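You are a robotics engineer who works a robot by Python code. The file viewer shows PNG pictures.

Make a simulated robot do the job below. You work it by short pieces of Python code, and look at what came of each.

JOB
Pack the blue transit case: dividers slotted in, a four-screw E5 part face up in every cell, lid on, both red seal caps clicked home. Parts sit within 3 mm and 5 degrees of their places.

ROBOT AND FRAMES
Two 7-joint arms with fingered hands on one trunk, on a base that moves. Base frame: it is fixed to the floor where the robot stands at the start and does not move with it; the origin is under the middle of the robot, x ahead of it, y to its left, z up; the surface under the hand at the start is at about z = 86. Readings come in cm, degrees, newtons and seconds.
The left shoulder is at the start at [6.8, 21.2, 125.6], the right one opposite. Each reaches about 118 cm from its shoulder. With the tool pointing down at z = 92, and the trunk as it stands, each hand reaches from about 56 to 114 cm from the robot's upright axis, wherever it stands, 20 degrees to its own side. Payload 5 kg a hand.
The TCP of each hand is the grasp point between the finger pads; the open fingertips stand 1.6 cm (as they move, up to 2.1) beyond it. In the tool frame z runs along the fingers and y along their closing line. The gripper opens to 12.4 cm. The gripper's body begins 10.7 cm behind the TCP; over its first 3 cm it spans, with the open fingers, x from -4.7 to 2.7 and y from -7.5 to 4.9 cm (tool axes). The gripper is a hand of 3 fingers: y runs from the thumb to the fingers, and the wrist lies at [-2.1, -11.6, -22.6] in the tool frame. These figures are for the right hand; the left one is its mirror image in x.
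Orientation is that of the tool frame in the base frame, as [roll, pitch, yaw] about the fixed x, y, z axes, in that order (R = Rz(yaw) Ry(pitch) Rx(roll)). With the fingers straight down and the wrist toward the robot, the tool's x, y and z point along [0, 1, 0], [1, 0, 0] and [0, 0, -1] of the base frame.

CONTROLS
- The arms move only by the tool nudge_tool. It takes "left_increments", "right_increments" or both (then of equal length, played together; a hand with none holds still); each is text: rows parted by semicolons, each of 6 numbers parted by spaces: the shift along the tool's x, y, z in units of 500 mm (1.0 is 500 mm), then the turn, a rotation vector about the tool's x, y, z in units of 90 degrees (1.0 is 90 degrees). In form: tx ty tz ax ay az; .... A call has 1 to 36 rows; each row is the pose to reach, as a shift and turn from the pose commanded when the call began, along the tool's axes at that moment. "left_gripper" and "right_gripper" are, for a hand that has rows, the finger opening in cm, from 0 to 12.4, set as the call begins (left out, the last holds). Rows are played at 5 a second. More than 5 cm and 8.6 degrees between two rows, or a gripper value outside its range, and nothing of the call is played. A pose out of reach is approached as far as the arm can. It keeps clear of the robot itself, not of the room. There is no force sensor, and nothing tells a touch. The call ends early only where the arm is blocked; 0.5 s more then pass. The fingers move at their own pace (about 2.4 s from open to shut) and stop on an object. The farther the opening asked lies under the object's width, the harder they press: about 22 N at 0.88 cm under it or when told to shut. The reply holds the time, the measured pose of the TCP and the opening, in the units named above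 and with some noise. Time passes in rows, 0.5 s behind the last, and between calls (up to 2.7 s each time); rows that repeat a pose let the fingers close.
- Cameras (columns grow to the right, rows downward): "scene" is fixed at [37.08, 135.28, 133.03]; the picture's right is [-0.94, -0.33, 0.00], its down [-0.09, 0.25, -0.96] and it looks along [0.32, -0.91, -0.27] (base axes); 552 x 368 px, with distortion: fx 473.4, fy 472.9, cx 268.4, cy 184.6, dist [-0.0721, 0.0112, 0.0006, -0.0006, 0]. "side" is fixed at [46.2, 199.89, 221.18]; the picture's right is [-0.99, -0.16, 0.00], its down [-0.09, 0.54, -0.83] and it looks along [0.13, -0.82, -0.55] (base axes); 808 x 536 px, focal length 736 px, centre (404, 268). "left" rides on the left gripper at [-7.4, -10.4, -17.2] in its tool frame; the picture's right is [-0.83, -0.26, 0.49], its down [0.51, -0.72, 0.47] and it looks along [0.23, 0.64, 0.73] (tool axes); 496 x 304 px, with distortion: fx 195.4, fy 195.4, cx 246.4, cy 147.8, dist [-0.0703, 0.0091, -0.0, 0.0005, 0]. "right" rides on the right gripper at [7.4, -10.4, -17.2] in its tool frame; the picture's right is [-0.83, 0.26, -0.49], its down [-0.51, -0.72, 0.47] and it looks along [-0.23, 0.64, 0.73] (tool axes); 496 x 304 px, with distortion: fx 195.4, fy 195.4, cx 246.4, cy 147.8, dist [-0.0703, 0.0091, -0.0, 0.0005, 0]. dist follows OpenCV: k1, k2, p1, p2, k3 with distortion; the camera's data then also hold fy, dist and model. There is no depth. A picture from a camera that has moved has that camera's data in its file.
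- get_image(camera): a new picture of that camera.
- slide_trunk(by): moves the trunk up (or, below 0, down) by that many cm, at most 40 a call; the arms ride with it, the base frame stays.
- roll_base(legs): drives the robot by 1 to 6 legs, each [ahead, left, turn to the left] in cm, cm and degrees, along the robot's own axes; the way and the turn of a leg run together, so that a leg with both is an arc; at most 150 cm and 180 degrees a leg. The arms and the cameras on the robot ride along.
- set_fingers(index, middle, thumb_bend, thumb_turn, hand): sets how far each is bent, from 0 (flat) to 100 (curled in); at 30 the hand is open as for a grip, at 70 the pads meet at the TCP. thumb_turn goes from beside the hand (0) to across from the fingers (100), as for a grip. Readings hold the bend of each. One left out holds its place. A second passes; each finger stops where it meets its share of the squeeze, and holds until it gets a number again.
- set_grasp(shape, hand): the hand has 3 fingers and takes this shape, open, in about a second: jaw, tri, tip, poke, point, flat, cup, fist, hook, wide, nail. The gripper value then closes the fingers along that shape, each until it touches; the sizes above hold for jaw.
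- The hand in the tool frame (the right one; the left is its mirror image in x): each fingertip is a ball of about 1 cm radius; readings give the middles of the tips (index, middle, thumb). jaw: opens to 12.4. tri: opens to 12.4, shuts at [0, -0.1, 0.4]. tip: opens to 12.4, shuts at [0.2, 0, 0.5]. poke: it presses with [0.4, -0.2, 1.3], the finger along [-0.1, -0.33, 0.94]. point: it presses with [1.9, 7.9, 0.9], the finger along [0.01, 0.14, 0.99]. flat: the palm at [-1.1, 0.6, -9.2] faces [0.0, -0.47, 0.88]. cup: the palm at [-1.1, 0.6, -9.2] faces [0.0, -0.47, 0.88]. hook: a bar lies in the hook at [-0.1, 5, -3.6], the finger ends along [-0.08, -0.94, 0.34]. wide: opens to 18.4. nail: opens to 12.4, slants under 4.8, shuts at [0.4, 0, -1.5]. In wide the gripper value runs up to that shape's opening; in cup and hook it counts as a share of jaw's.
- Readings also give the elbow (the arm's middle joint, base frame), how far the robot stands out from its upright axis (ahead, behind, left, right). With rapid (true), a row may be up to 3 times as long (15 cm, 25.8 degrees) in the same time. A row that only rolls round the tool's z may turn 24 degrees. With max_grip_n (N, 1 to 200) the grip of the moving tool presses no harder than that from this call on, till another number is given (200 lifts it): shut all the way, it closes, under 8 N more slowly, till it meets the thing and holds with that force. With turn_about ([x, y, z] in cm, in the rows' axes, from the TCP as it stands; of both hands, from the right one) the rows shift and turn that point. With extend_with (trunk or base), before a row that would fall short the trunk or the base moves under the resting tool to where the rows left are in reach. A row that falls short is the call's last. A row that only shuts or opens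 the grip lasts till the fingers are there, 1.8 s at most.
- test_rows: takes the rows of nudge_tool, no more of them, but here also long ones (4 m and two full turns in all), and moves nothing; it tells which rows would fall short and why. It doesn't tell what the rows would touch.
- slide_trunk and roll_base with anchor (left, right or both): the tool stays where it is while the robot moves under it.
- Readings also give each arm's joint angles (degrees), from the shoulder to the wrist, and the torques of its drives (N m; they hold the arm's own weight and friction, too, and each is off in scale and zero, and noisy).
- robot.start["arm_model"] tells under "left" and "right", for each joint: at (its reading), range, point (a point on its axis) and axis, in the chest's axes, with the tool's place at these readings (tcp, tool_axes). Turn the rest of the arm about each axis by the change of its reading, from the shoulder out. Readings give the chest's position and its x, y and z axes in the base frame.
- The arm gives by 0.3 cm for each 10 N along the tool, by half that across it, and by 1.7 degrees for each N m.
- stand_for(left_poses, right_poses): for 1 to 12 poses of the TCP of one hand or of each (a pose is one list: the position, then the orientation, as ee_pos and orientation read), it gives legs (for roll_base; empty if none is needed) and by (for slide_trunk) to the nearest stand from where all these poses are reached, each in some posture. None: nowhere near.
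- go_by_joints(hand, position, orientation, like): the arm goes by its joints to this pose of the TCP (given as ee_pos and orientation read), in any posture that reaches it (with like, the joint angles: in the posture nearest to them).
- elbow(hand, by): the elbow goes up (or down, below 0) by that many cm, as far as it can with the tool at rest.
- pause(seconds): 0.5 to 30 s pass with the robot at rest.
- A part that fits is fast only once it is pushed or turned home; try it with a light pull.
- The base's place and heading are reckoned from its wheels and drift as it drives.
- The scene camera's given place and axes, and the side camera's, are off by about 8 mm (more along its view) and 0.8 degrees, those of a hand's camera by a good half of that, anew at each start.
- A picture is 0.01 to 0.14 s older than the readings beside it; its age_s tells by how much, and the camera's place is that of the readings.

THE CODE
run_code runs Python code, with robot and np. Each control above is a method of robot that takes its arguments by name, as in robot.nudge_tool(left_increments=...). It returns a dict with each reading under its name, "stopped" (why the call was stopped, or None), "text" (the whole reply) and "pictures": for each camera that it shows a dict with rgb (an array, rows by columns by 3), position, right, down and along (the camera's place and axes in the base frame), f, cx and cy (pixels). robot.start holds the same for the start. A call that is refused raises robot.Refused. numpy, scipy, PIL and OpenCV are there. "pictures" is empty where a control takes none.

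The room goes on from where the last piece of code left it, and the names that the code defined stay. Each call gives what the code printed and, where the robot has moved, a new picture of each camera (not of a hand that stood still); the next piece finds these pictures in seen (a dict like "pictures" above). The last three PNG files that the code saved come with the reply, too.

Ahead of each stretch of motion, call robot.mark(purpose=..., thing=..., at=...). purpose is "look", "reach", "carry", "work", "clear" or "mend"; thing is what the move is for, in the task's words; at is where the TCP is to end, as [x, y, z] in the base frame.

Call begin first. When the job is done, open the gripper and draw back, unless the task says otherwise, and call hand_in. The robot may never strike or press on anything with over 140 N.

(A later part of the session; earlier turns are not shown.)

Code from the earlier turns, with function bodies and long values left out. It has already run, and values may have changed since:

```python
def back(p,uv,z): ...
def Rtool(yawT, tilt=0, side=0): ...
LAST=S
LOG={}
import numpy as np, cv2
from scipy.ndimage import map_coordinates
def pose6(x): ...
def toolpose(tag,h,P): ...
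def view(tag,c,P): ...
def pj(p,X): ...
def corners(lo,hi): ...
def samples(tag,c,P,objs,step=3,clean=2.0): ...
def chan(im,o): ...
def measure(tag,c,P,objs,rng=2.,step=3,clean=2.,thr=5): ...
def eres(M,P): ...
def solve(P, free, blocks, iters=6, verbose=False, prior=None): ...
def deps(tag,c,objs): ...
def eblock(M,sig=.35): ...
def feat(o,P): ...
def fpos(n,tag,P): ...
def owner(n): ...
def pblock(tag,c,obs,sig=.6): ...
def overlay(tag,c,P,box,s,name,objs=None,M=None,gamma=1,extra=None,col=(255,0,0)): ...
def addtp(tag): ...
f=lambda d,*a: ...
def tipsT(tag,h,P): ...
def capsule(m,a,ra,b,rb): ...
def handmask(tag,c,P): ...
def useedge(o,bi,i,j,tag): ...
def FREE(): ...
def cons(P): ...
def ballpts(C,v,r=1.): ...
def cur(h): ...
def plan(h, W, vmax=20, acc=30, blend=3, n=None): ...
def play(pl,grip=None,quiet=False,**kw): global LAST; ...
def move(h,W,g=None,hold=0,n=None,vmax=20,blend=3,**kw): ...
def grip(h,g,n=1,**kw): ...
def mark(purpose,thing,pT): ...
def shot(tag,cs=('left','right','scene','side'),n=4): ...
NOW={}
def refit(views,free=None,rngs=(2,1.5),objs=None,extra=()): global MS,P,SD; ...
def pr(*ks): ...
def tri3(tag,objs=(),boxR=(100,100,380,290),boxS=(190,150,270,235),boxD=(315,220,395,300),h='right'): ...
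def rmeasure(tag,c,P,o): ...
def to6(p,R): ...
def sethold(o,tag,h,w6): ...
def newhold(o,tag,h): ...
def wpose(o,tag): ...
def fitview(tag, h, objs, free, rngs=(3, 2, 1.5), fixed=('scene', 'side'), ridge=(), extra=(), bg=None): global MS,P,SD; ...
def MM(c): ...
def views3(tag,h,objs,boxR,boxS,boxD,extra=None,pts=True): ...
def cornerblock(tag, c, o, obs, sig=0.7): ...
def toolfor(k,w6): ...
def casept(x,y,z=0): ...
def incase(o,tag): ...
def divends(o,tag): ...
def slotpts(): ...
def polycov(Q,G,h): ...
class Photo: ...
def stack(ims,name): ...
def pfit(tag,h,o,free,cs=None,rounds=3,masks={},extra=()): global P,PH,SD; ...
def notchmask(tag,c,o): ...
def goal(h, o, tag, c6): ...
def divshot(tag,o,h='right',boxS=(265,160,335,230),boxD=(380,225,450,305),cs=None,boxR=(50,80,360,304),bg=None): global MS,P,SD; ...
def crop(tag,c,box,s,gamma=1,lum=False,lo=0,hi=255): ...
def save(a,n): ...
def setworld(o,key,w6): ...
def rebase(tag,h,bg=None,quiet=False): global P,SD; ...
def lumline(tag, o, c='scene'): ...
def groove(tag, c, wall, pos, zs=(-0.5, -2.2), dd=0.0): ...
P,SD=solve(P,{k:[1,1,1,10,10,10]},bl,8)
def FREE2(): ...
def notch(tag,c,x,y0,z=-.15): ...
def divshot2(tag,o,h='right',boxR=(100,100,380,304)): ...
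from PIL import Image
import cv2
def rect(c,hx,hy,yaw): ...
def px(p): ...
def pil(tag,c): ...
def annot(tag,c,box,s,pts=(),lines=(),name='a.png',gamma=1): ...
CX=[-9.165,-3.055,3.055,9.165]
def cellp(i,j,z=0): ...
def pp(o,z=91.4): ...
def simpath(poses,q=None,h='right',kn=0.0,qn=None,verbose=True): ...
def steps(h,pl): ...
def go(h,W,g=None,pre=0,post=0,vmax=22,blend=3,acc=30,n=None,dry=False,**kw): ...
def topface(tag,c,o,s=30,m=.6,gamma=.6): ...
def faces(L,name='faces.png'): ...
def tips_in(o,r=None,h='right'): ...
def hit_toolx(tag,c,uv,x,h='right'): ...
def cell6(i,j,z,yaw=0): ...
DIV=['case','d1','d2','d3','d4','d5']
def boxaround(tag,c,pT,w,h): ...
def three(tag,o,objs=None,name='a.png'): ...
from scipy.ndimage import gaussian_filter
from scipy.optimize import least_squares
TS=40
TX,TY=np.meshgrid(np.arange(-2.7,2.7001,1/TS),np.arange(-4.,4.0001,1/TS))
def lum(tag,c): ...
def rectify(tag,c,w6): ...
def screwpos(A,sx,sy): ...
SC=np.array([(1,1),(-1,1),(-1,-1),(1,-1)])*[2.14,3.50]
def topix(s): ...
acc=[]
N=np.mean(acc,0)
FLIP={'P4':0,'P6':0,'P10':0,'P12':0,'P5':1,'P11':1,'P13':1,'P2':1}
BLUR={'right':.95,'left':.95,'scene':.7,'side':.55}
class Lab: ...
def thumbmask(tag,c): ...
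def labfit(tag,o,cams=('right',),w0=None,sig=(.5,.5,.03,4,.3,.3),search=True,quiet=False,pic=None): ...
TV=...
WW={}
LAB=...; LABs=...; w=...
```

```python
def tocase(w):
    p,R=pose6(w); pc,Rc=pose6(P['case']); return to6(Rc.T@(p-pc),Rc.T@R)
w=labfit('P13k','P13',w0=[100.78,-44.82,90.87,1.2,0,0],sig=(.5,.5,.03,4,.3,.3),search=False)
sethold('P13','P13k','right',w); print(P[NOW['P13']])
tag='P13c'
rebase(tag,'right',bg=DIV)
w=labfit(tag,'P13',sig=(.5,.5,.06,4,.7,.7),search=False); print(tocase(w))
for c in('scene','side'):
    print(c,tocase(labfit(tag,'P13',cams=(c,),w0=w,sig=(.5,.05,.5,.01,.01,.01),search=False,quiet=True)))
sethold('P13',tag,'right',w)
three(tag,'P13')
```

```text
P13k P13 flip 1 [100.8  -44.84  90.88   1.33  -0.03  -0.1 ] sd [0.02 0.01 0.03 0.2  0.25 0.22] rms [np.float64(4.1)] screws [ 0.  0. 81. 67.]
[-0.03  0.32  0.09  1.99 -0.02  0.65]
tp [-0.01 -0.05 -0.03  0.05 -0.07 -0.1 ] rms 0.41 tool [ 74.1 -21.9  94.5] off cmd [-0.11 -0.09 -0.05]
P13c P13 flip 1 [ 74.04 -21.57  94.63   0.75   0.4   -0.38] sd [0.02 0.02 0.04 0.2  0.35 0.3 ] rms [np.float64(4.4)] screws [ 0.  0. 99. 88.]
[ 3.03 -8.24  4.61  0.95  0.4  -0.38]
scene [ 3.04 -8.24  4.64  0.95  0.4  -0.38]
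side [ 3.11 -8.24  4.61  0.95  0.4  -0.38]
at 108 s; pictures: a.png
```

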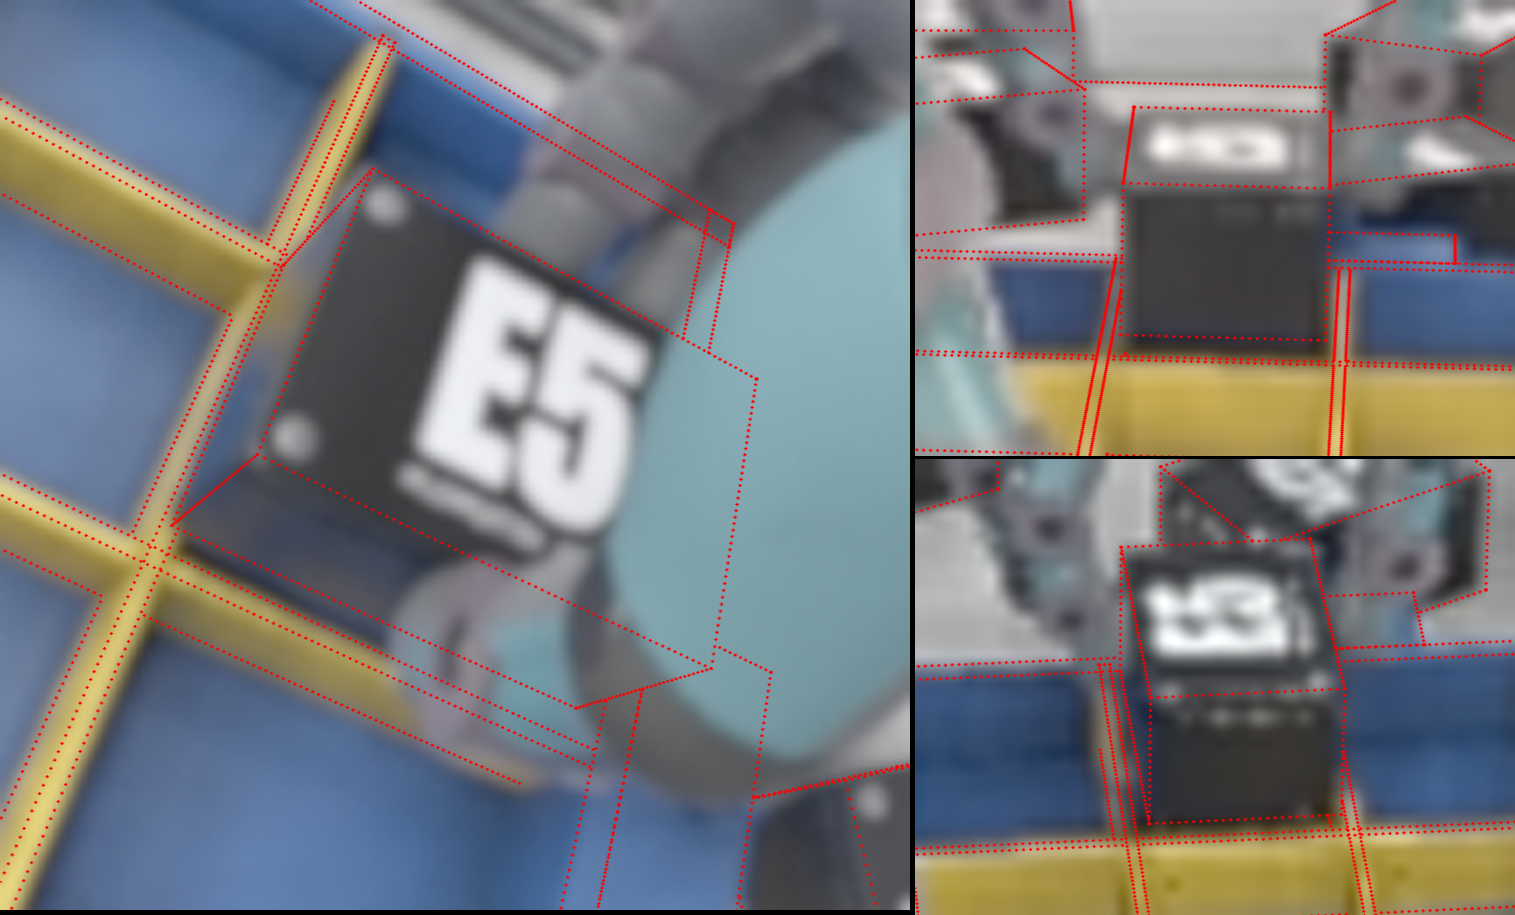

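```python
def pcheck(tag,o,i,j,sig=(.5,.5,.04,4,.5,.5),bg=None,fixed=('scene','side')):
    shot(tag); rebase(tag,'right',bg=bg or DIV)
    w=labfit(tag,o,sig=sig,search=False); c=tocase(w); sethold(o,tag,'right',w)
    p,R=pose6(c); b=p+R@[0,0,-4.02]
    print('top off cell',(c[:2]-[CX[i],8.78*j]).round(2),'bottom off',(b[:2]-[CX[i],8.78*j]).round(2),'z top',c[2].round(2),'bottom',b[2].round(2),'ang',c[3:].round(1))
    for cam in fixed:
        try: print('  ',cam,(tocase(labfit(tag,o,cams=(cam,),w0=w,sig=(.5,.05,.5,.01,.01,.01),search=False,quiet=True))[:3]-c[:3]).round(2),end='')
        except Exception as e: print(cam,e)
    print(); return c
g=goal('right','P13','P13c',[CX[2],-8.78,4.25,0,0,0]); print(g[0])
go('right',[g],vmax=2)
c=pcheck('P13c2','P13',2,-1)
```

```text
[ 74.22 -22.36  94.2 ]
rows 2 [0.3 0.6]
t 108.4 stopped None chest [9.97, 20.77, 126.37]
right T [ 74.13 -22.36  94.12] ori [179.7, 0.5, 103.0] gap 4.87 dcmd [-0.09 -0.   -0.08] [-0.1   0.08  0.15]
   q [68.6, 79.4, -50.2, 122.2, 52.1, -62.0, 49.3] elbow [ 27. -50. 119.] tips [[0.85, 3.35, 0.46], [-1.66, 3.36, 0.45], [-0.03, -3.68, 0.32]] tq [20.84, 24.34, 19.09, 3.66, -0.99, 1.48, -0.02]
tp [ 0.04 -0.04 -0.06 -0.08 -0.11  0.01] rms 0.4 tool [ 74.17 -22.41  94.11] off cmd [-0.05 -0.05 -0.09]
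P13c2 P13 flip 1 [ 74.12 -22.11  94.24   0.61  -0.11   0.33] sd [0.02 0.01 0.03 0.19 0.31 0.26] rms [np.float64(4.2)] screws [ 0.  0. 93. 82.]
top off cell [0.06 0.01] bottom off [ 0.04 -0.  ] z top 4.22 bottom 0.2 ang [ 0.8 -0.1  0.3]
   scene [-0.01 -0.    0.07]   side [0.05 0.   0.07]
at 108 s; pictures: scene, right, side
```

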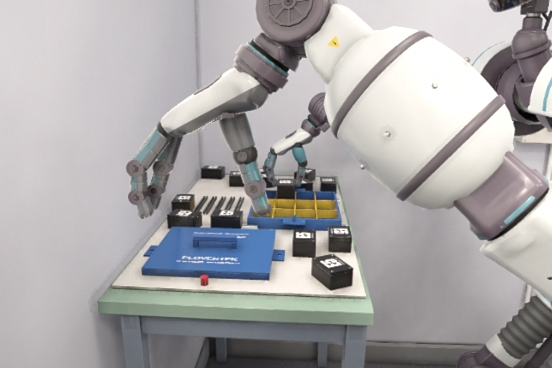

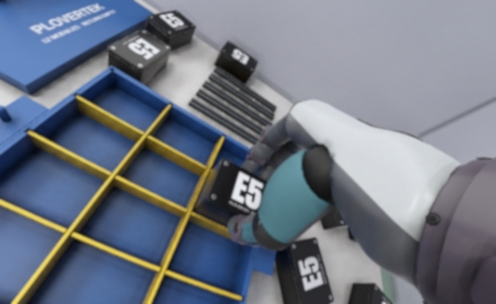

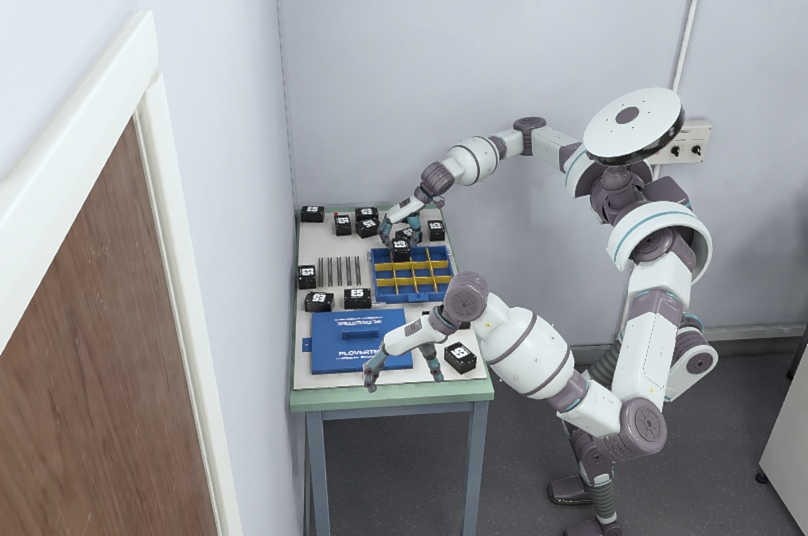

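```python
g=goal('right','P13','P13c2',[CX[2],-8.78,1.5,0.3,0,0.1]); print(g[0])
go('right',[g],vmax=3.5)
c=pcheck('P13in','P13',2,-1,sig=(.5,.5,.1,4,1,1))
```

```text
[ 74.16 -22.36  91.48]
rows 5 [0.6 0.1]
t 109.6 stopped None chest [9.98, 20.76, 126.37]
right T [ 74.04 -22.48  91.5 ] ori [179.3, 0.4, 102.1] gap 4.87 dcmd [-0.12 -0.12  0.02] [-0.12 -0.1  -0.24]
   q [66.1, 79.0, -51.1, 121.9, 48.1, -60.0, 52.2] elbow [ 27. -50. 118.] tips [[0.85, 3.35, 0.46], [-1.66, 3.36, 0.45], [-0.03, -3.68, 0.32]] tq [20.44, 23.89, 18.28, 3.88, -0.73, 1.31, -0.02]
tp [-0.08  0.01 -0.17 -0.06 -0.01 -0.03] rms 0.38 tool [ 74.02 -22.44  91.35] off cmd [-0.14 -0.08 -0.12]
P13in P13 flip 1 [ 73.96 -22.13  91.52  -0.38   0.07   0.16] sd [0.03 0.02 0.05 0.19 0.37 0.33] rms [np.float64(4.3)] screws [ 0.  0. 99. 84.]
top off cell [-0.1  -0.01] bottom off [-0.11 -0.01] z top 1.5 bottom -2.52 ang [-0.2  0.1  0.2]
   scene [0.   0.   0.01]   side [ 0.06 -0.    0.05]
at 110 s; pictures: scene, right, side
```

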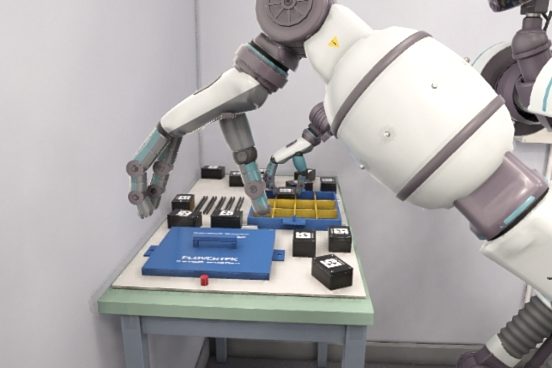

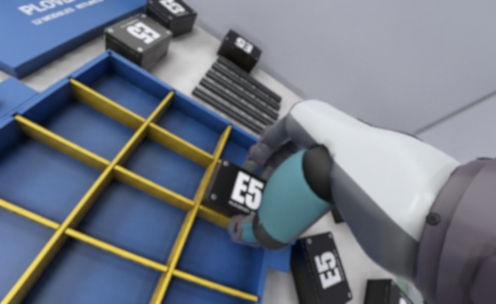

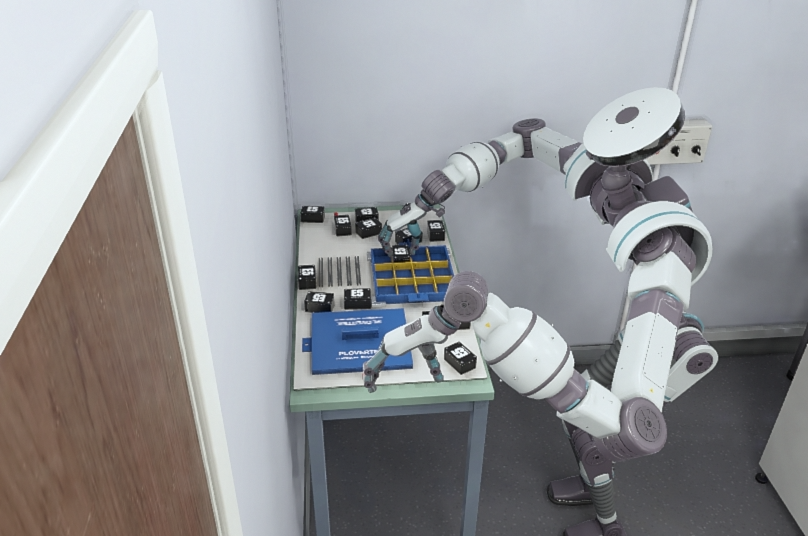

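```python
setworld('P13','P13in',cell6(2,-1,1.45)+[-.1,0,0,0,0,0])
P['P12']=np.array([92.55,-45.18,90.87,4.4,0,0]); P['P10']=np.array([83.47,-42.54,90.87,-65.8,0,0]); P['P8']=np.array([69.94,-35.42,90.87,-63.3,0,0])
P['P4']=np.array([89.55,-.46,90.87,87.6,0,0]); P['P5']=np.array([101.05,.47,90.87,78.1,0,0]); P['P6']=np.array([104.88,-13.58,90.87,1.4,0,0])
def reach_to(g,R,gopen,ztravel=94.4,pre=2,stop=None,**kw):
    p0,R0=cur('right')
    W=[(np.r_[p0[:2],p0[2]+1.6],R0,7),(np.r_[p0[:2],max(ztravel,p0[2]+2.5)],R0),(np.r_[g[:2],ztravel],R)]
    W+=[(g+[0,0,1.6],R,8),(g,R,4)] if stop is None else [(np.r_[g[:2],stop],R,6)]
    return go('right',W,g=gopen,pre=pre,blend=1.5,**kw)
g=np.r_[P['P12'][:2]+[.1,0],90.77]
reach_to(g,Rtool(4.4,-1),6.1,dry=True);
```

```text
rows 16 [4.1 1. ]
[[ 74.16 -22.36  91.48]
 [ 74.16 -22.36  91.48]
 [ 74.16 -22.36  92.29]
 [ 74.26 -22.48  94.09]
 [ 75.69 -24.24  94.4 ]
 [ 77.69 -26.72  94.4 ]
 [ 80.24 -29.86  94.4 ]
 [ 82.84 -33.07  94.4 ]
 [ 85.44 -36.28  94.4 ]
 [ 87.87 -39.28  94.4 ]
 [ 89.91 -41.8   94.4 ]
 [ 91.54 -43.81  94.4 ]
 [ 92.62 -45.14  93.73]
 [ 92.65 -45.18  92.27]
 [ 92.65 -45.18  91.35]
 [ 92.65 -45.18  90.77]]
at 110 s; pictures: none, as the robot has not moved
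```

```python
mark('reach','E5 part',g)
reach_to(g,Rtool(4.4,-1),6.1,pre=3)
shot('P12g2')
w=labfit('P12g2','P12',sig=(.5,.5,.03,4,.3,.3)); 
print(tips_in('P12'))
def fixedcheck(tag,o,w0):
    for cam in('scene','side'):
        print('  ',o,cam,tocase(labfit(tag,o,cams=(cam,),w0=w0,sig=(.5,.05,.5,.01,.01,.01),search=False,quiet=True))[:3].round(2))
fixedcheck('P12g2','P13',wpose('P13','P12g2'))
```

```text
rows 17 [4.1 1. ]
t 114.3 stopped None chest [9.84, 20.99, 126.5]
right T [ 92.52 -45.19  90.79] ori [179.1, -0.1, 109.3] gap 6.13 dcmd [-0.13 -0.01  0.02] [0.09 0.11 0.2 ]
   q [77.9, 64.6, -48.2, 70.8, 76.5, -53.3, -4.8] elbow [ 37. -45. 113.] tips [[0.79, 4.05, 0.45], [-1.57, 3.97, 0.41], [-0.03, -4.17, 0.41]] tq [31.28, 24.0, 18.45, 5.04, 0.08, 1.75, 0.07]
P12g2 P12 flip 0 [ 92.54 -45.1   90.87   4.41   0.02  -0.08] sd [0.02 0.01 0.03 0.21 0.26 0.22] rms [np.float64(4.3)] screws [80. 70.  0.  0.]
[[ 4.03  0.8  -0.46]
 [ 3.95 -1.56 -0.43]
 [-4.19 -0.05 -0.56]]
   P13 scene [ 2.94 -8.78  1.23]
   P13 side [ 2.95 -8.78  1.21]
at 114 s; pictures: scene, right, side
```

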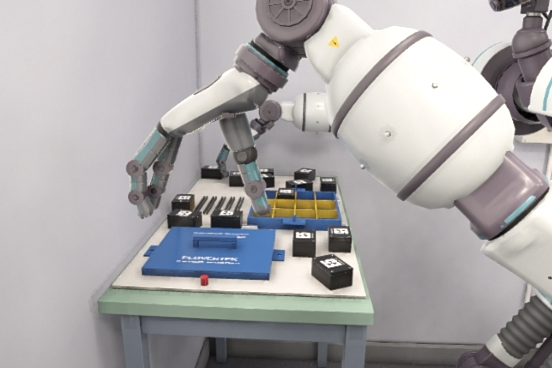

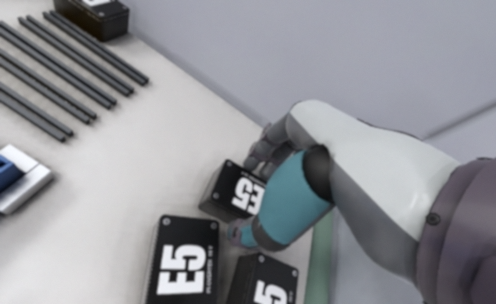

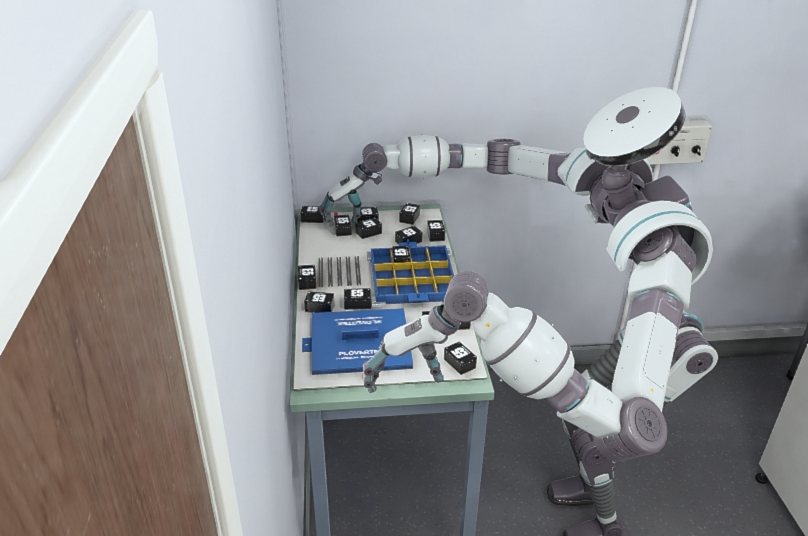

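```python
ZS=1.22
P['P13in'][2]=P['case'][2]+ZS
def close_on(o,gap,f=12,expect=None):
    mark('reach','E5 part',cur('right')[0])
    grip('right',gap,max_grip_n=f); t=o+'k'; shot(t)
    w0=np.array(P[o]); w=labfit(t,o,w0=w0,sig=(.5,.5,.04,4,.5,.5),search=True); P[o]=w.copy(); sethold(o,t,'right',w)
    print('tips',tips_in(o).tolist(),'hold',P[NOW[o]].round(2)); return LAST['right_finger_gap']
def carry(o,i,j,yaw=0,zb=.4,lift=5.6,via=None,dry=False,vmax=22):
    p0,R0=cur('right'); pT,RT=toolfor(NOW[o],cell6(i,j,4.02+zb,yaw)); zt=p0[2]+lift
    mark('carry','E5 part',pT-[0,0,zb+2.6])
    W=[(p0+[0,0,1.0],R0,6),(np.r_[p0[:2],zt],R0)]+(via or [])+[(np.r_[pT[:2],zt],RT),(pT+[0,0,.9],RT,7),(pT,RT,3)]
    return go('right',W,blend=1.0,dry=dry,vmax=vmax)
P['P12']=w.copy()
gap=close_on('P12',4.0)
carry('P12',2,1,dry=True);
```

```text
t 115.5 stopped None chest [9.83, 20.99, 126.51]
right T [ 92.51 -45.18  90.81] ori [179.1, -0.1, 109.3] gap 4.92 dcmd [-0.14  0.    0.04] [0.09 0.11 0.2 ]
   q [77.9, 64.6, -48.2, 70.8, 76.4, -53.3, -4.8] elbow [ 37. -45. 113.] tips [[0.94, 3.41, 0.5], [-1.56, 3.49, 0.46], [-0.02, -3.61, 0.44]] tq [30.05, 24.88, 18.5, 6.16, 0.13, 1.66, -0.01]
P12k P12 flip 0 [ 92.49 -45.1   90.86   4.65   0.04  -0.  ] sd [0.02 0.01 0.03 0.23 0.36 0.28] rms [np.float64(4.2)] screws [73. 62.  0.  0.]
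tips [[3.44, 0.86, -0.5], [3.52, -1.64, -0.46], [-3.58, -0.09, -0.55]] hold [-0.    0.03  0.04  0.1  -0.07  0.88]
rows 17 [4.4 0.5]
[[ 92.65 -45.18  91.67]
 [ 92.65 -45.18  93.76]
 [ 92.51 -44.87  96.2 ]
 [ 91.39 -42.42  96.37]
 [ 89.81 -38.96  96.37]
 [ 87.99 -34.96  96.37]
 [ 86.16 -30.96  96.37]
 [ 84.34 -26.96  96.37]
 [ 82.51 -22.97  96.37]
 [ 80.69 -18.97  96.37]
 [ 78.87 -14.99  96.37]
 [ 77.24 -11.4   96.37]
 [ 75.89  -8.46  96.37]
 [ 74.86  -6.2   96.37]
 [ 74.14  -4.63  96.02]
 [ 74.13  -4.59  94.95]
 [ 74.13  -4.59  94.4 ]]
at 116 s; pictures: scene, right, side
```

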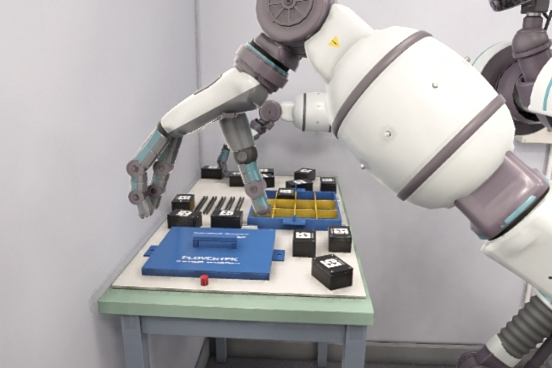

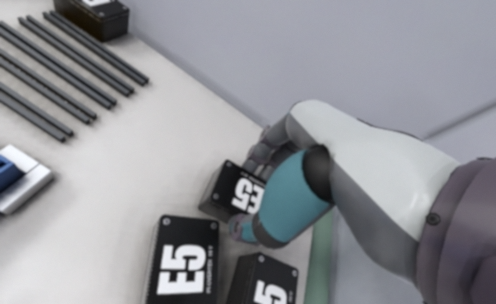

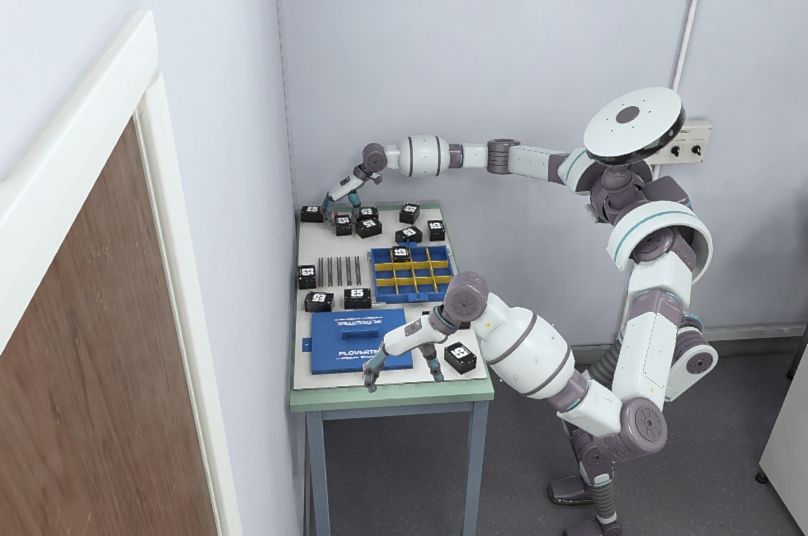

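```python
BIAS=np.array([.08,.05,.05])
def carry(o,i,j,yaw=0,zb=.4,lift=5.6,via=None,dry=False,vmax=22):
    p0,R0=cur('right'); pT,RT=toolfor(NOW[o],cell6(i,j,4.02+zb,yaw)); zt=p0[2]+lift; pT=pT+BIAS
    mark('carry','E5 part',pT-[0,0,zb+2.6])
    W=[(p0+[0,0,1.0],R0,6),(np.r_[p0[:2],zt],R0)]+(via or [])+[(np.r_[pT[:2],zt],RT),(pT+[0,0,.9],RT,7),(pT,RT,3)]
    return go('right',W,blend=1.0,dry=dry,vmax=vmax)
carry('P12',2,1)
c=pcheck('P12c','P12',2,1)
w=labfit('P12c','P13',sig=(.5,.5,.1,4,.5,.5),search=False,pic='a.png'); print(tocase(w))
```

```text
rows 17 [4.4 0.5]
t 119.2 stopped None chest [9.84, 20.97, 126.51]
right T [74.34 -4.69 94.52] ori [179.1, -0.3, 104.5] gap 4.89 dcmd [ 0.13 -0.15  0.07] [ 0.23 -0.02  0.1 ]
   q [74.9, 60.2, -55.0, 128.5, 41.0, -81.4, 61.1] elbow [ 38. -44. 110.] tips [[0.94, 3.41, 0.5], [-1.56, 3.49, 0.46], [-0.02, -3.61, 0.44]] tq [26.47, 15.38, 17.81, 5.99, -1.27, 1.26, -0.03]
tp [-0.03  0.02 -0.03 -0.1   0.17 -0.05] rms 0.4 tool [74.26 -4.67 94.49] off cmd [ 0.06 -0.12  0.04]
P12c P12 flip 0 [74.23 -4.61 94.54 -0.26  0.11  0.24] sd [0.02 0.01 0.03 0.2  0.33 0.26] rms [np.float64(6.7)] screws [152. 107.   0.   0.]
top off cell [ 0.11 -0.05] bottom off [ 0.09 -0.05] z top 4.52 bottom 0.5 ang [-0.1  0.1  0.2]
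   scene [-0.03  0.   -0.01]   side [ 0.01 -0.    0.04]
P12c P13 flip 1 [ 73.9  -21.96  91.35  -0.69  -0.18   0.23] sd [0.02 0.05 0.04 0.37 0.27 0.32] rms [np.float64(4.4)] screws [111.  94.  81.  96.]
[ 2.89 -8.62  1.33 -0.49 -0.18  0.23]
at 119 s; pictures: scene, right, side, a.png
```

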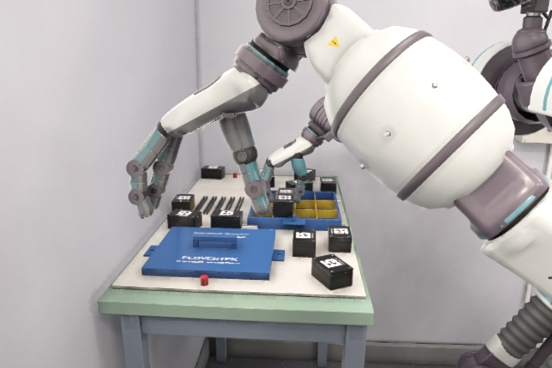

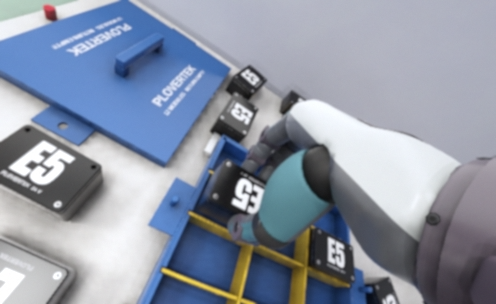

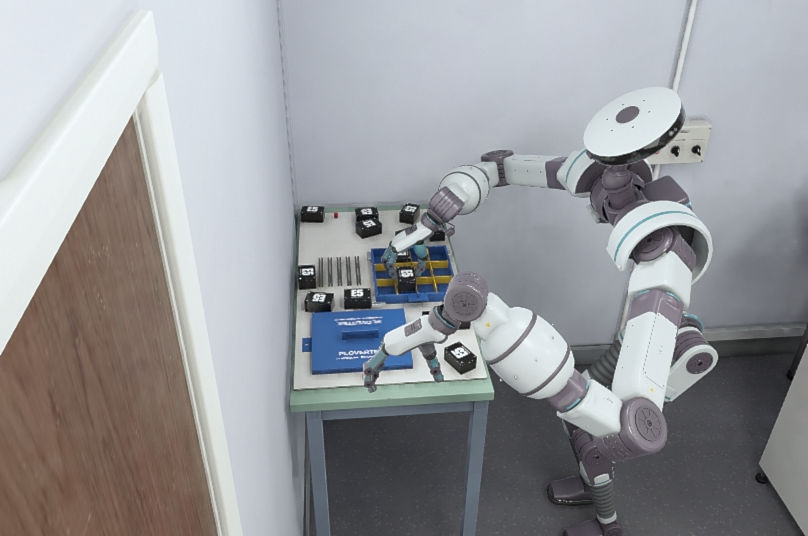

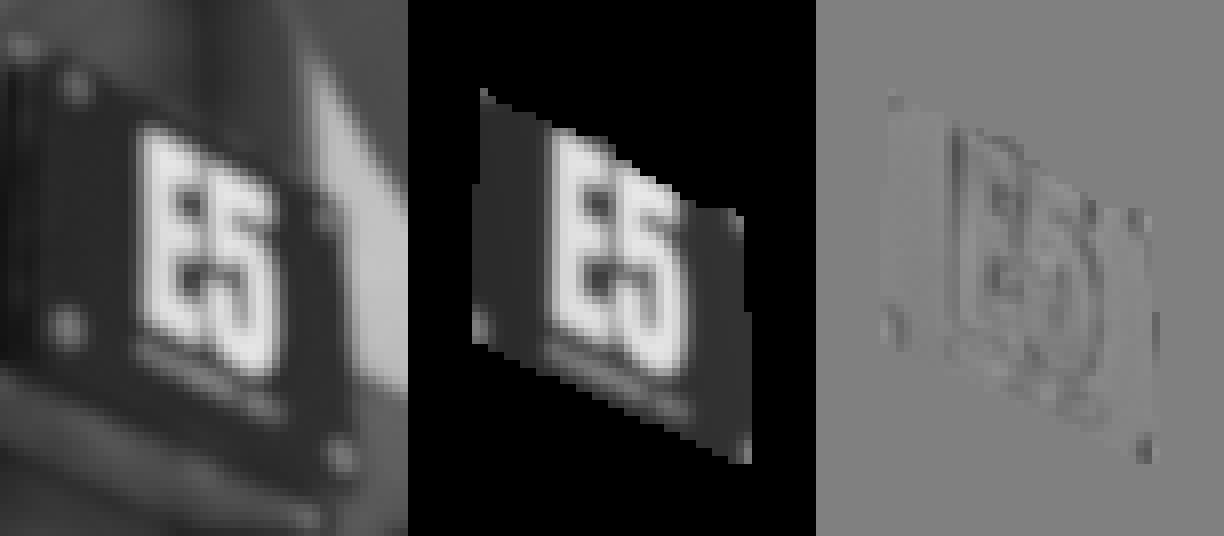

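```python
def insert(o,tag,i,j,z=1.42,yaw=0,off=(0,0),v=4):
    g=goal('right',o,tag,[CX[i]+off[0],8.78*j+off[1],z,yaw,0,0]); print(g[0]-cur('right')[0])
    p0,R0=cur('right')
    go('right',[(np.r_[g[0][:2],p0[2]-.25],g[1],1.3),g],vmax=v,blend=.2)
    return pcheck(o+'in',o,i,j,sig=(.5,.5,.1,4,1,1))
c=insert('P12','P12c',2,1,off=(.03,0))
```

```text
[-0.08  0.05 -3.1 ]
rows 5 [0.7 0.3]
t 120.7 stopped None chest [9.83, 20.98, 126.51]
right T [74.1  -4.59 91.45] ori [179.0, -0.3, 104.5] gap 4.89 dcmd [-0.03 -0.11  0.1 ] [0.33 0.12 0.05]
   q [72.2, 59.8, -56.0, 127.9, 37.6, -79.3, 61.8] elbow [ 38. -43. 109.] tips [[0.94, 3.41, 0.5], [-1.56, 3.49, 0.46], [-0.02, -3.61, 0.44]] tq [26.21, 15.74, 16.86, 5.99, -1.27, 1.32, 0.07]
tp [ 0.01  0.09 -0.   -0.24  0.15 -0.08] rms 0.49 tool [74.1  -4.4  91.41] off cmd [-0.03  0.09  0.06]
P12in P12 flip 0 [74.06 -4.34 91.47 -0.27 -0.17  0.28] sd [0.03 0.02 0.05 0.22 0.42 0.34] rms [np.float64(6.6)] screws [145. 101.   0.   0.]
top off cell [-0.06  0.21] bottom off [-0.08  0.2 ] z top 1.45 bottom -2.57 ang [-0.1 -0.2  0.3]
   scene [-0.05  0.    0.  ]   side [ 0.   -0.    0.01]
at 121 s; pictures: scene, right, side
```

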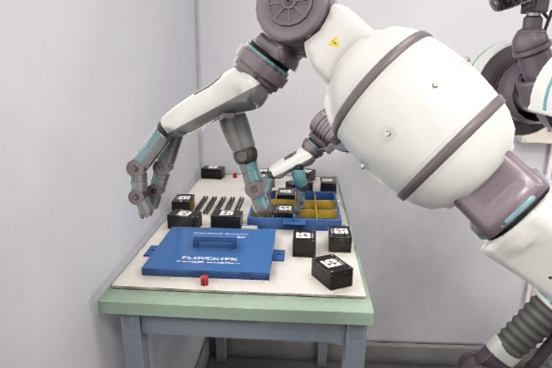

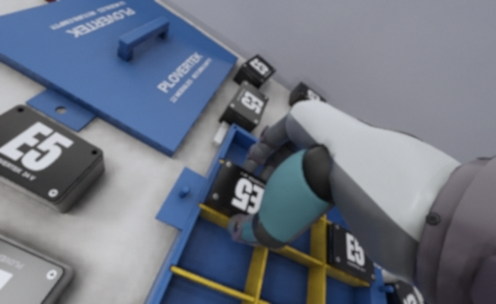

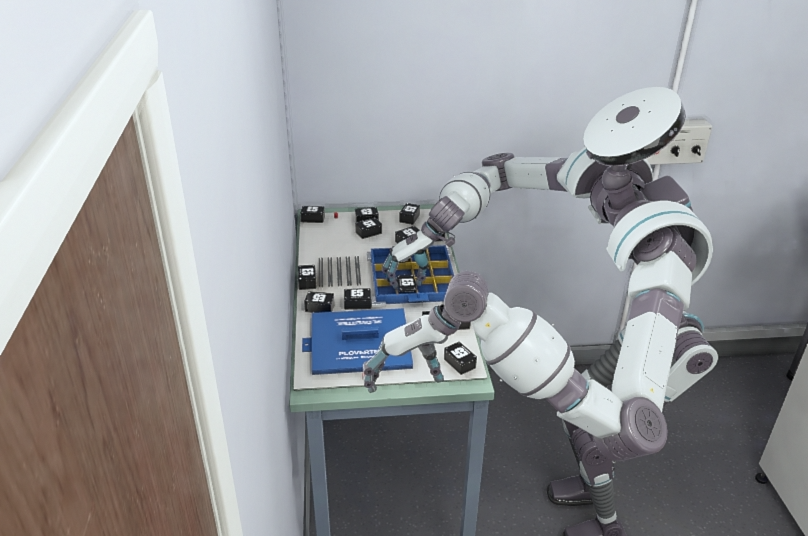

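```python
tag='P12in'
overlay(tag,'right',P,(120,100,400,304),6,'a.png',gamma=.6)
print(P['tp:P12in:right'],P['tp:P12c:right'])
for t in['P12c','P12in']:
    print(tocase(labfit(t,'P13',sig=(.5,.5,.01,4,.1,.1),search=False,quiet=True)), labfit(t,'P4',sig=(.5,.5,.01,4,.1,.1),search=False,quiet=True),labfit(t,'P2',sig=(.5,.5,.01,4,.1,.1),search=False,quiet=True))
```

```text
[ 0.01  0.09 -0.   -0.24  0.15 -0.08] [-0.03  0.02 -0.03 -0.1   0.17 -0.05]
[ 2.94 -8.75  1.22 -0.39 -0.04  0.01] [89.52 -0.45 90.87 87.38 -0.02  0.  ] [68.47 14.18 90.86 -1.31 -0.09 -0.02]
[ 2.96 -8.77  1.22 -0.38 -0.04  0.  ] [89.47 -0.44 90.87 87.56 -0.01  0.  ] [68.49 14.15 90.85 -1.43 -0.24  0.08]
at 121 s; pictures: a.png
```

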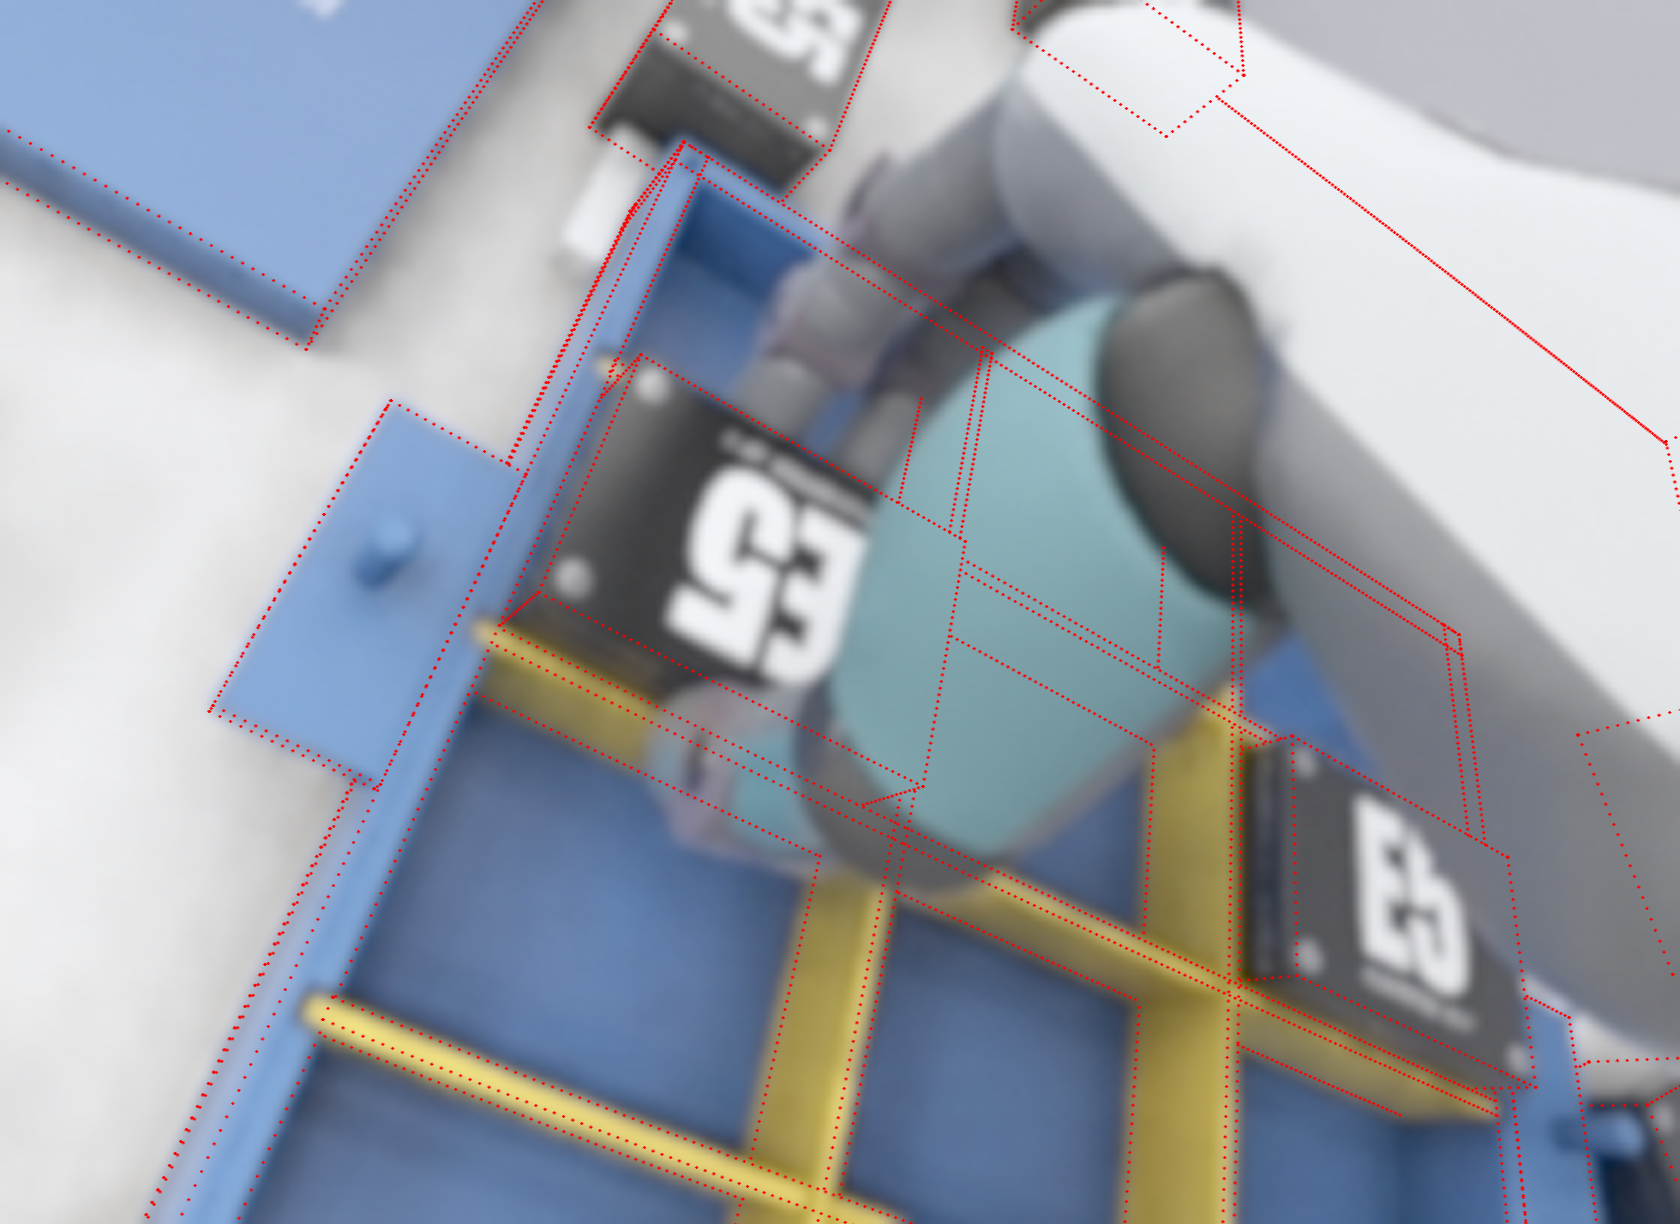

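```python
p0,R0=cur('right')
go('right',[(p0+[.06,-.22,0],R0)],vmax=1.5)
c=pcheck('P12in2','P12',2,1,sig=(.5,.5,.1,4,1,1))
```

```text
rows 1 [0.2 0. ]
t 121.3 stopped None chest [9.83, 20.98, 126.51]
right T [74.22 -4.65 91.5 ] ori [179.0, -0.3, 104.5] gap 4.89 dcmd [0.03 0.06 0.15] [0.33 0.12 0.05]
   q [72.2, 60.0, -55.9, 127.7, 37.8, -79.0, 61.6] elbow [ 38. -43. 109.] tips [[0.94, 3.41, 0.5], [-1.56, 3.49, 0.46], [-0.02, -3.61, 0.44]] tq [25.4, 15.55, 17.67, 5.7, -1.21, 1.17, 0.02]
tp [ 0.04  0.06 -0.03 -0.22  0.16 -0.06] rms 0.45 tool [74.25 -4.61 91.45] off cmd [0.05 0.09 0.1 ]
P12in2 P12 flip 0 [74.2  -4.55 91.52 -0.27 -0.09  0.23] sd [0.03 0.02 0.05 0.22 0.42 0.34] rms [np.float64(6.6)] screws [145. 101.   0.   0.]
top off cell [0.08 0.  ] bottom off [ 0.06 -0.  ] z top 1.5 bottom -2.52 ang [-0.1 -0.1  0.2]
   scene [-0.04  0.   -0.02]   side [-0. -0. -0.]
at 121 s; pictures: scene, side
```

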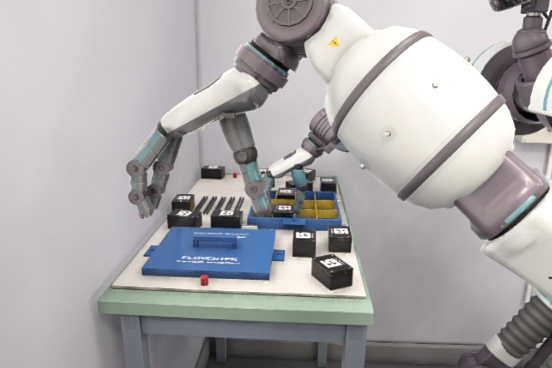

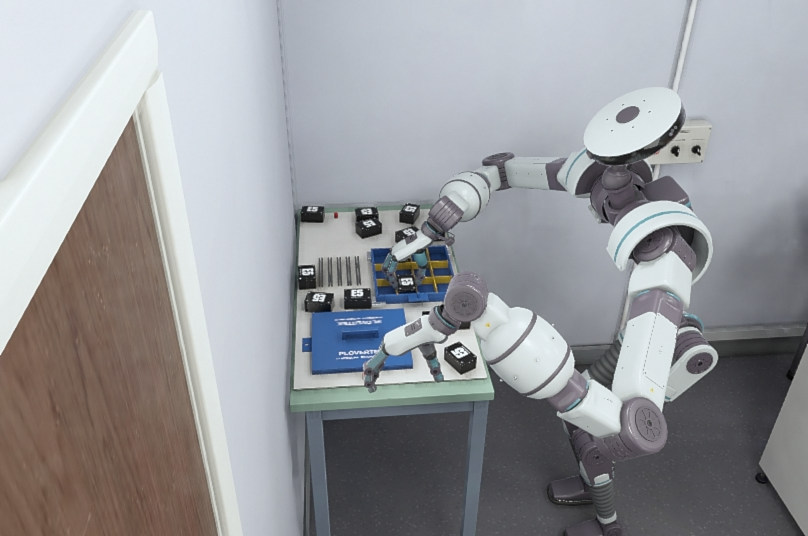

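```python
def released(o,tag):
    w=np.array(wpose(o,tag)); w[2]=P['case'][2]+ZS; w[4:]=0; setworld(o,o+'in',w)
released('P12','P12in2')
def at_part(o,bg=None):
    t=o+'g2'; shot(t); w=labfit(t,o,sig=(.5,.5,.03,4,.3,.3)); P[o]=w.copy(); P[o][2]=90.87; P[o][4:]=0
    print(tips_in(o).tolist())
g=np.r_[P['P10'][:2]+[.05,0],90.8]
mark('reach','E5 part',g)
reach_to(g,Rtool(24.2,-.7),8.8,pre=2)
at_part('P10')
fixedcheck('P10g2','P12',wpose('P12','P10g2'))
```

```text
rows 18 [4.2 2.7]
t 126.5 stopped None chest [9.86, 20.72, 126.56]
right T [ 83.34 -42.67  90.69] ori [179.2, -0.1, 129.0] gap 9.07 dcmd [-0.18 -0.13 -0.11] [ 0.13 -0.05  0.1 ]
   q [70.1, 74.9, -47.9, 82.1, 95.7, -51.4, -26.5] elbow [ 29. -49. 117.] tips [[0.91, 5.34, 0.51], [-1.55, 5.41, 0.49], [0.01, -5.5, 0.39]] tq [24.47, 30.44, 20.04, 3.5, 0.34, 1.47, 0.13]
P10g2 P10 flip 0 [ 83.35 -42.46  90.87 -65.92   0.11   0.02] sd [0.02 0.01 0.03 0.21 0.22 0.25] rms [np.float64(5.4)] screws [69. 68. 62. 43.]
[[-0.75, 5.25, -0.61], [1.71, 5.33, -0.6], [0.19, -5.59, -0.65]]
   P12 scene [3.07 8.78 1.27]
   P12 side [3.11 8.79 1.29]
at 127 s; pictures: scene, right, side
```

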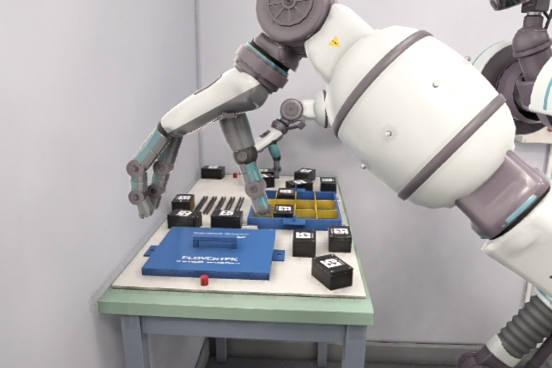

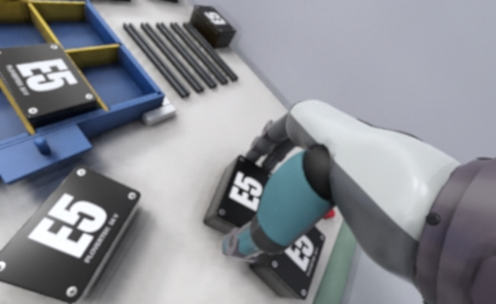

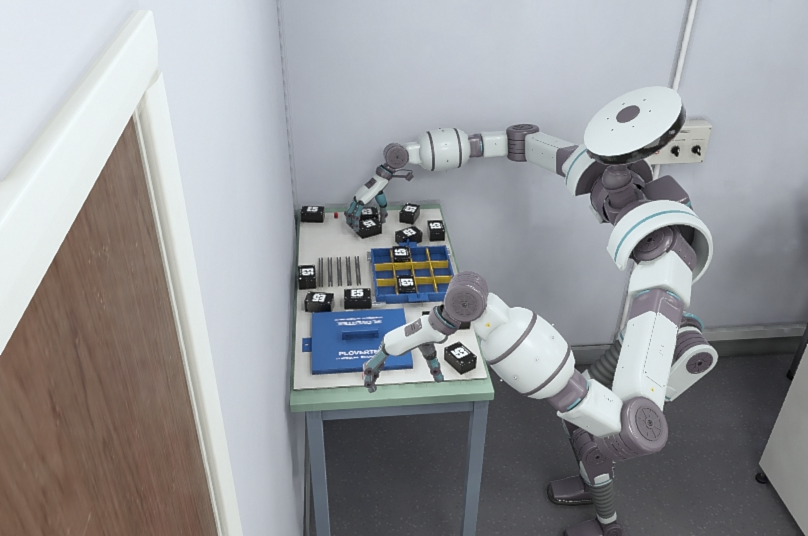

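```python
gap=close_on('P10',6.7)
assert 7.3<gap<8.1
BIAS=np.array([.03,.0,.03])
carry('P10',3,-1)
c=pcheck('P10c','P10',3,-1)
```

```text
t 127.8 stopped None chest [9.85, 20.73, 126.57]
right T [ 83.34 -42.67  90.73] ori [179.2, 0.0, 129.0] gap 7.95 dcmd [-0.18 -0.13 -0.07] [ 0.04 -0.09  0.1 ]
   q [70.2, 74.9, -47.9, 82.1, 95.6, -51.4, -26.5] elbow [ 29. -49. 117.] tips [[0.94, 4.92, 0.53], [-1.61, 4.9, 0.55], [0.08, -4.92, 0.44]] tq [25.58, 28.83, 19.76, 3.19, 0.39, 1.48, 0.19]
P10k P10 flip 0 [ 83.27 -42.49  90.87 -66.6    0.29   0.05] sd [0.02 0.01 0.03 0.22 0.28 0.33] rms [np.float64(5.7)] screws [59. 65. 58.  0.]
tips [[-0.83, 4.9, -0.63], [1.72, 4.92, -0.65], [0.19, -4.92, -0.63]] hold [  0.06   0.21   0.13 -90.87  -0.45  -0.02]
rows 16 [2.4 7.5]
t 131.5 stopped None chest [9.85, 20.72, 126.55]
right T [ 80.42 -22.19  94.39] ori [179.5, -0.3, -164.8] gap 7.97 dcmd [0.01 0.01 0.05] [ 0.05  0.29 -0.17]
   q [80.4, 60.1, -49.4, 83.8, 108.2, -85.9, -72.5] elbow [ 40. -44. 113.] tips [[0.85, 4.86, 0.46], [-1.56, 4.76, 0.47], [0.08, -4.92, 0.44]] tq [33.05, 18.8, 18.79, 5.03, 1.09, 0.6, 0.04]
tp [ 0.05 -0.04 -0.08 -0.17  0.11 -0.14] rms 0.43 tool [ 80.5  -22.19  94.32] off cmd [ 0.09  0.01 -0.02]
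P10c P10 flip 0 [ 80.31 -22.15  94.43  -0.73  -0.5    0.47] sd [0.01 0.02 0.03 0.23 0.31 0.36] rms [np.float64(8.5)] screws [168.  77.  75.  -0.]
top off cell [ 0.14 -0.01] bottom off [ 0.1  -0.05] z top 4.41 bottom 0.39 ang [-0.5 -0.5  0.5]
   scene [-0.04 -0.    0.01]   side [ 0.    0.   -0.18]
at 131 s; pictures: scene, right, side
```

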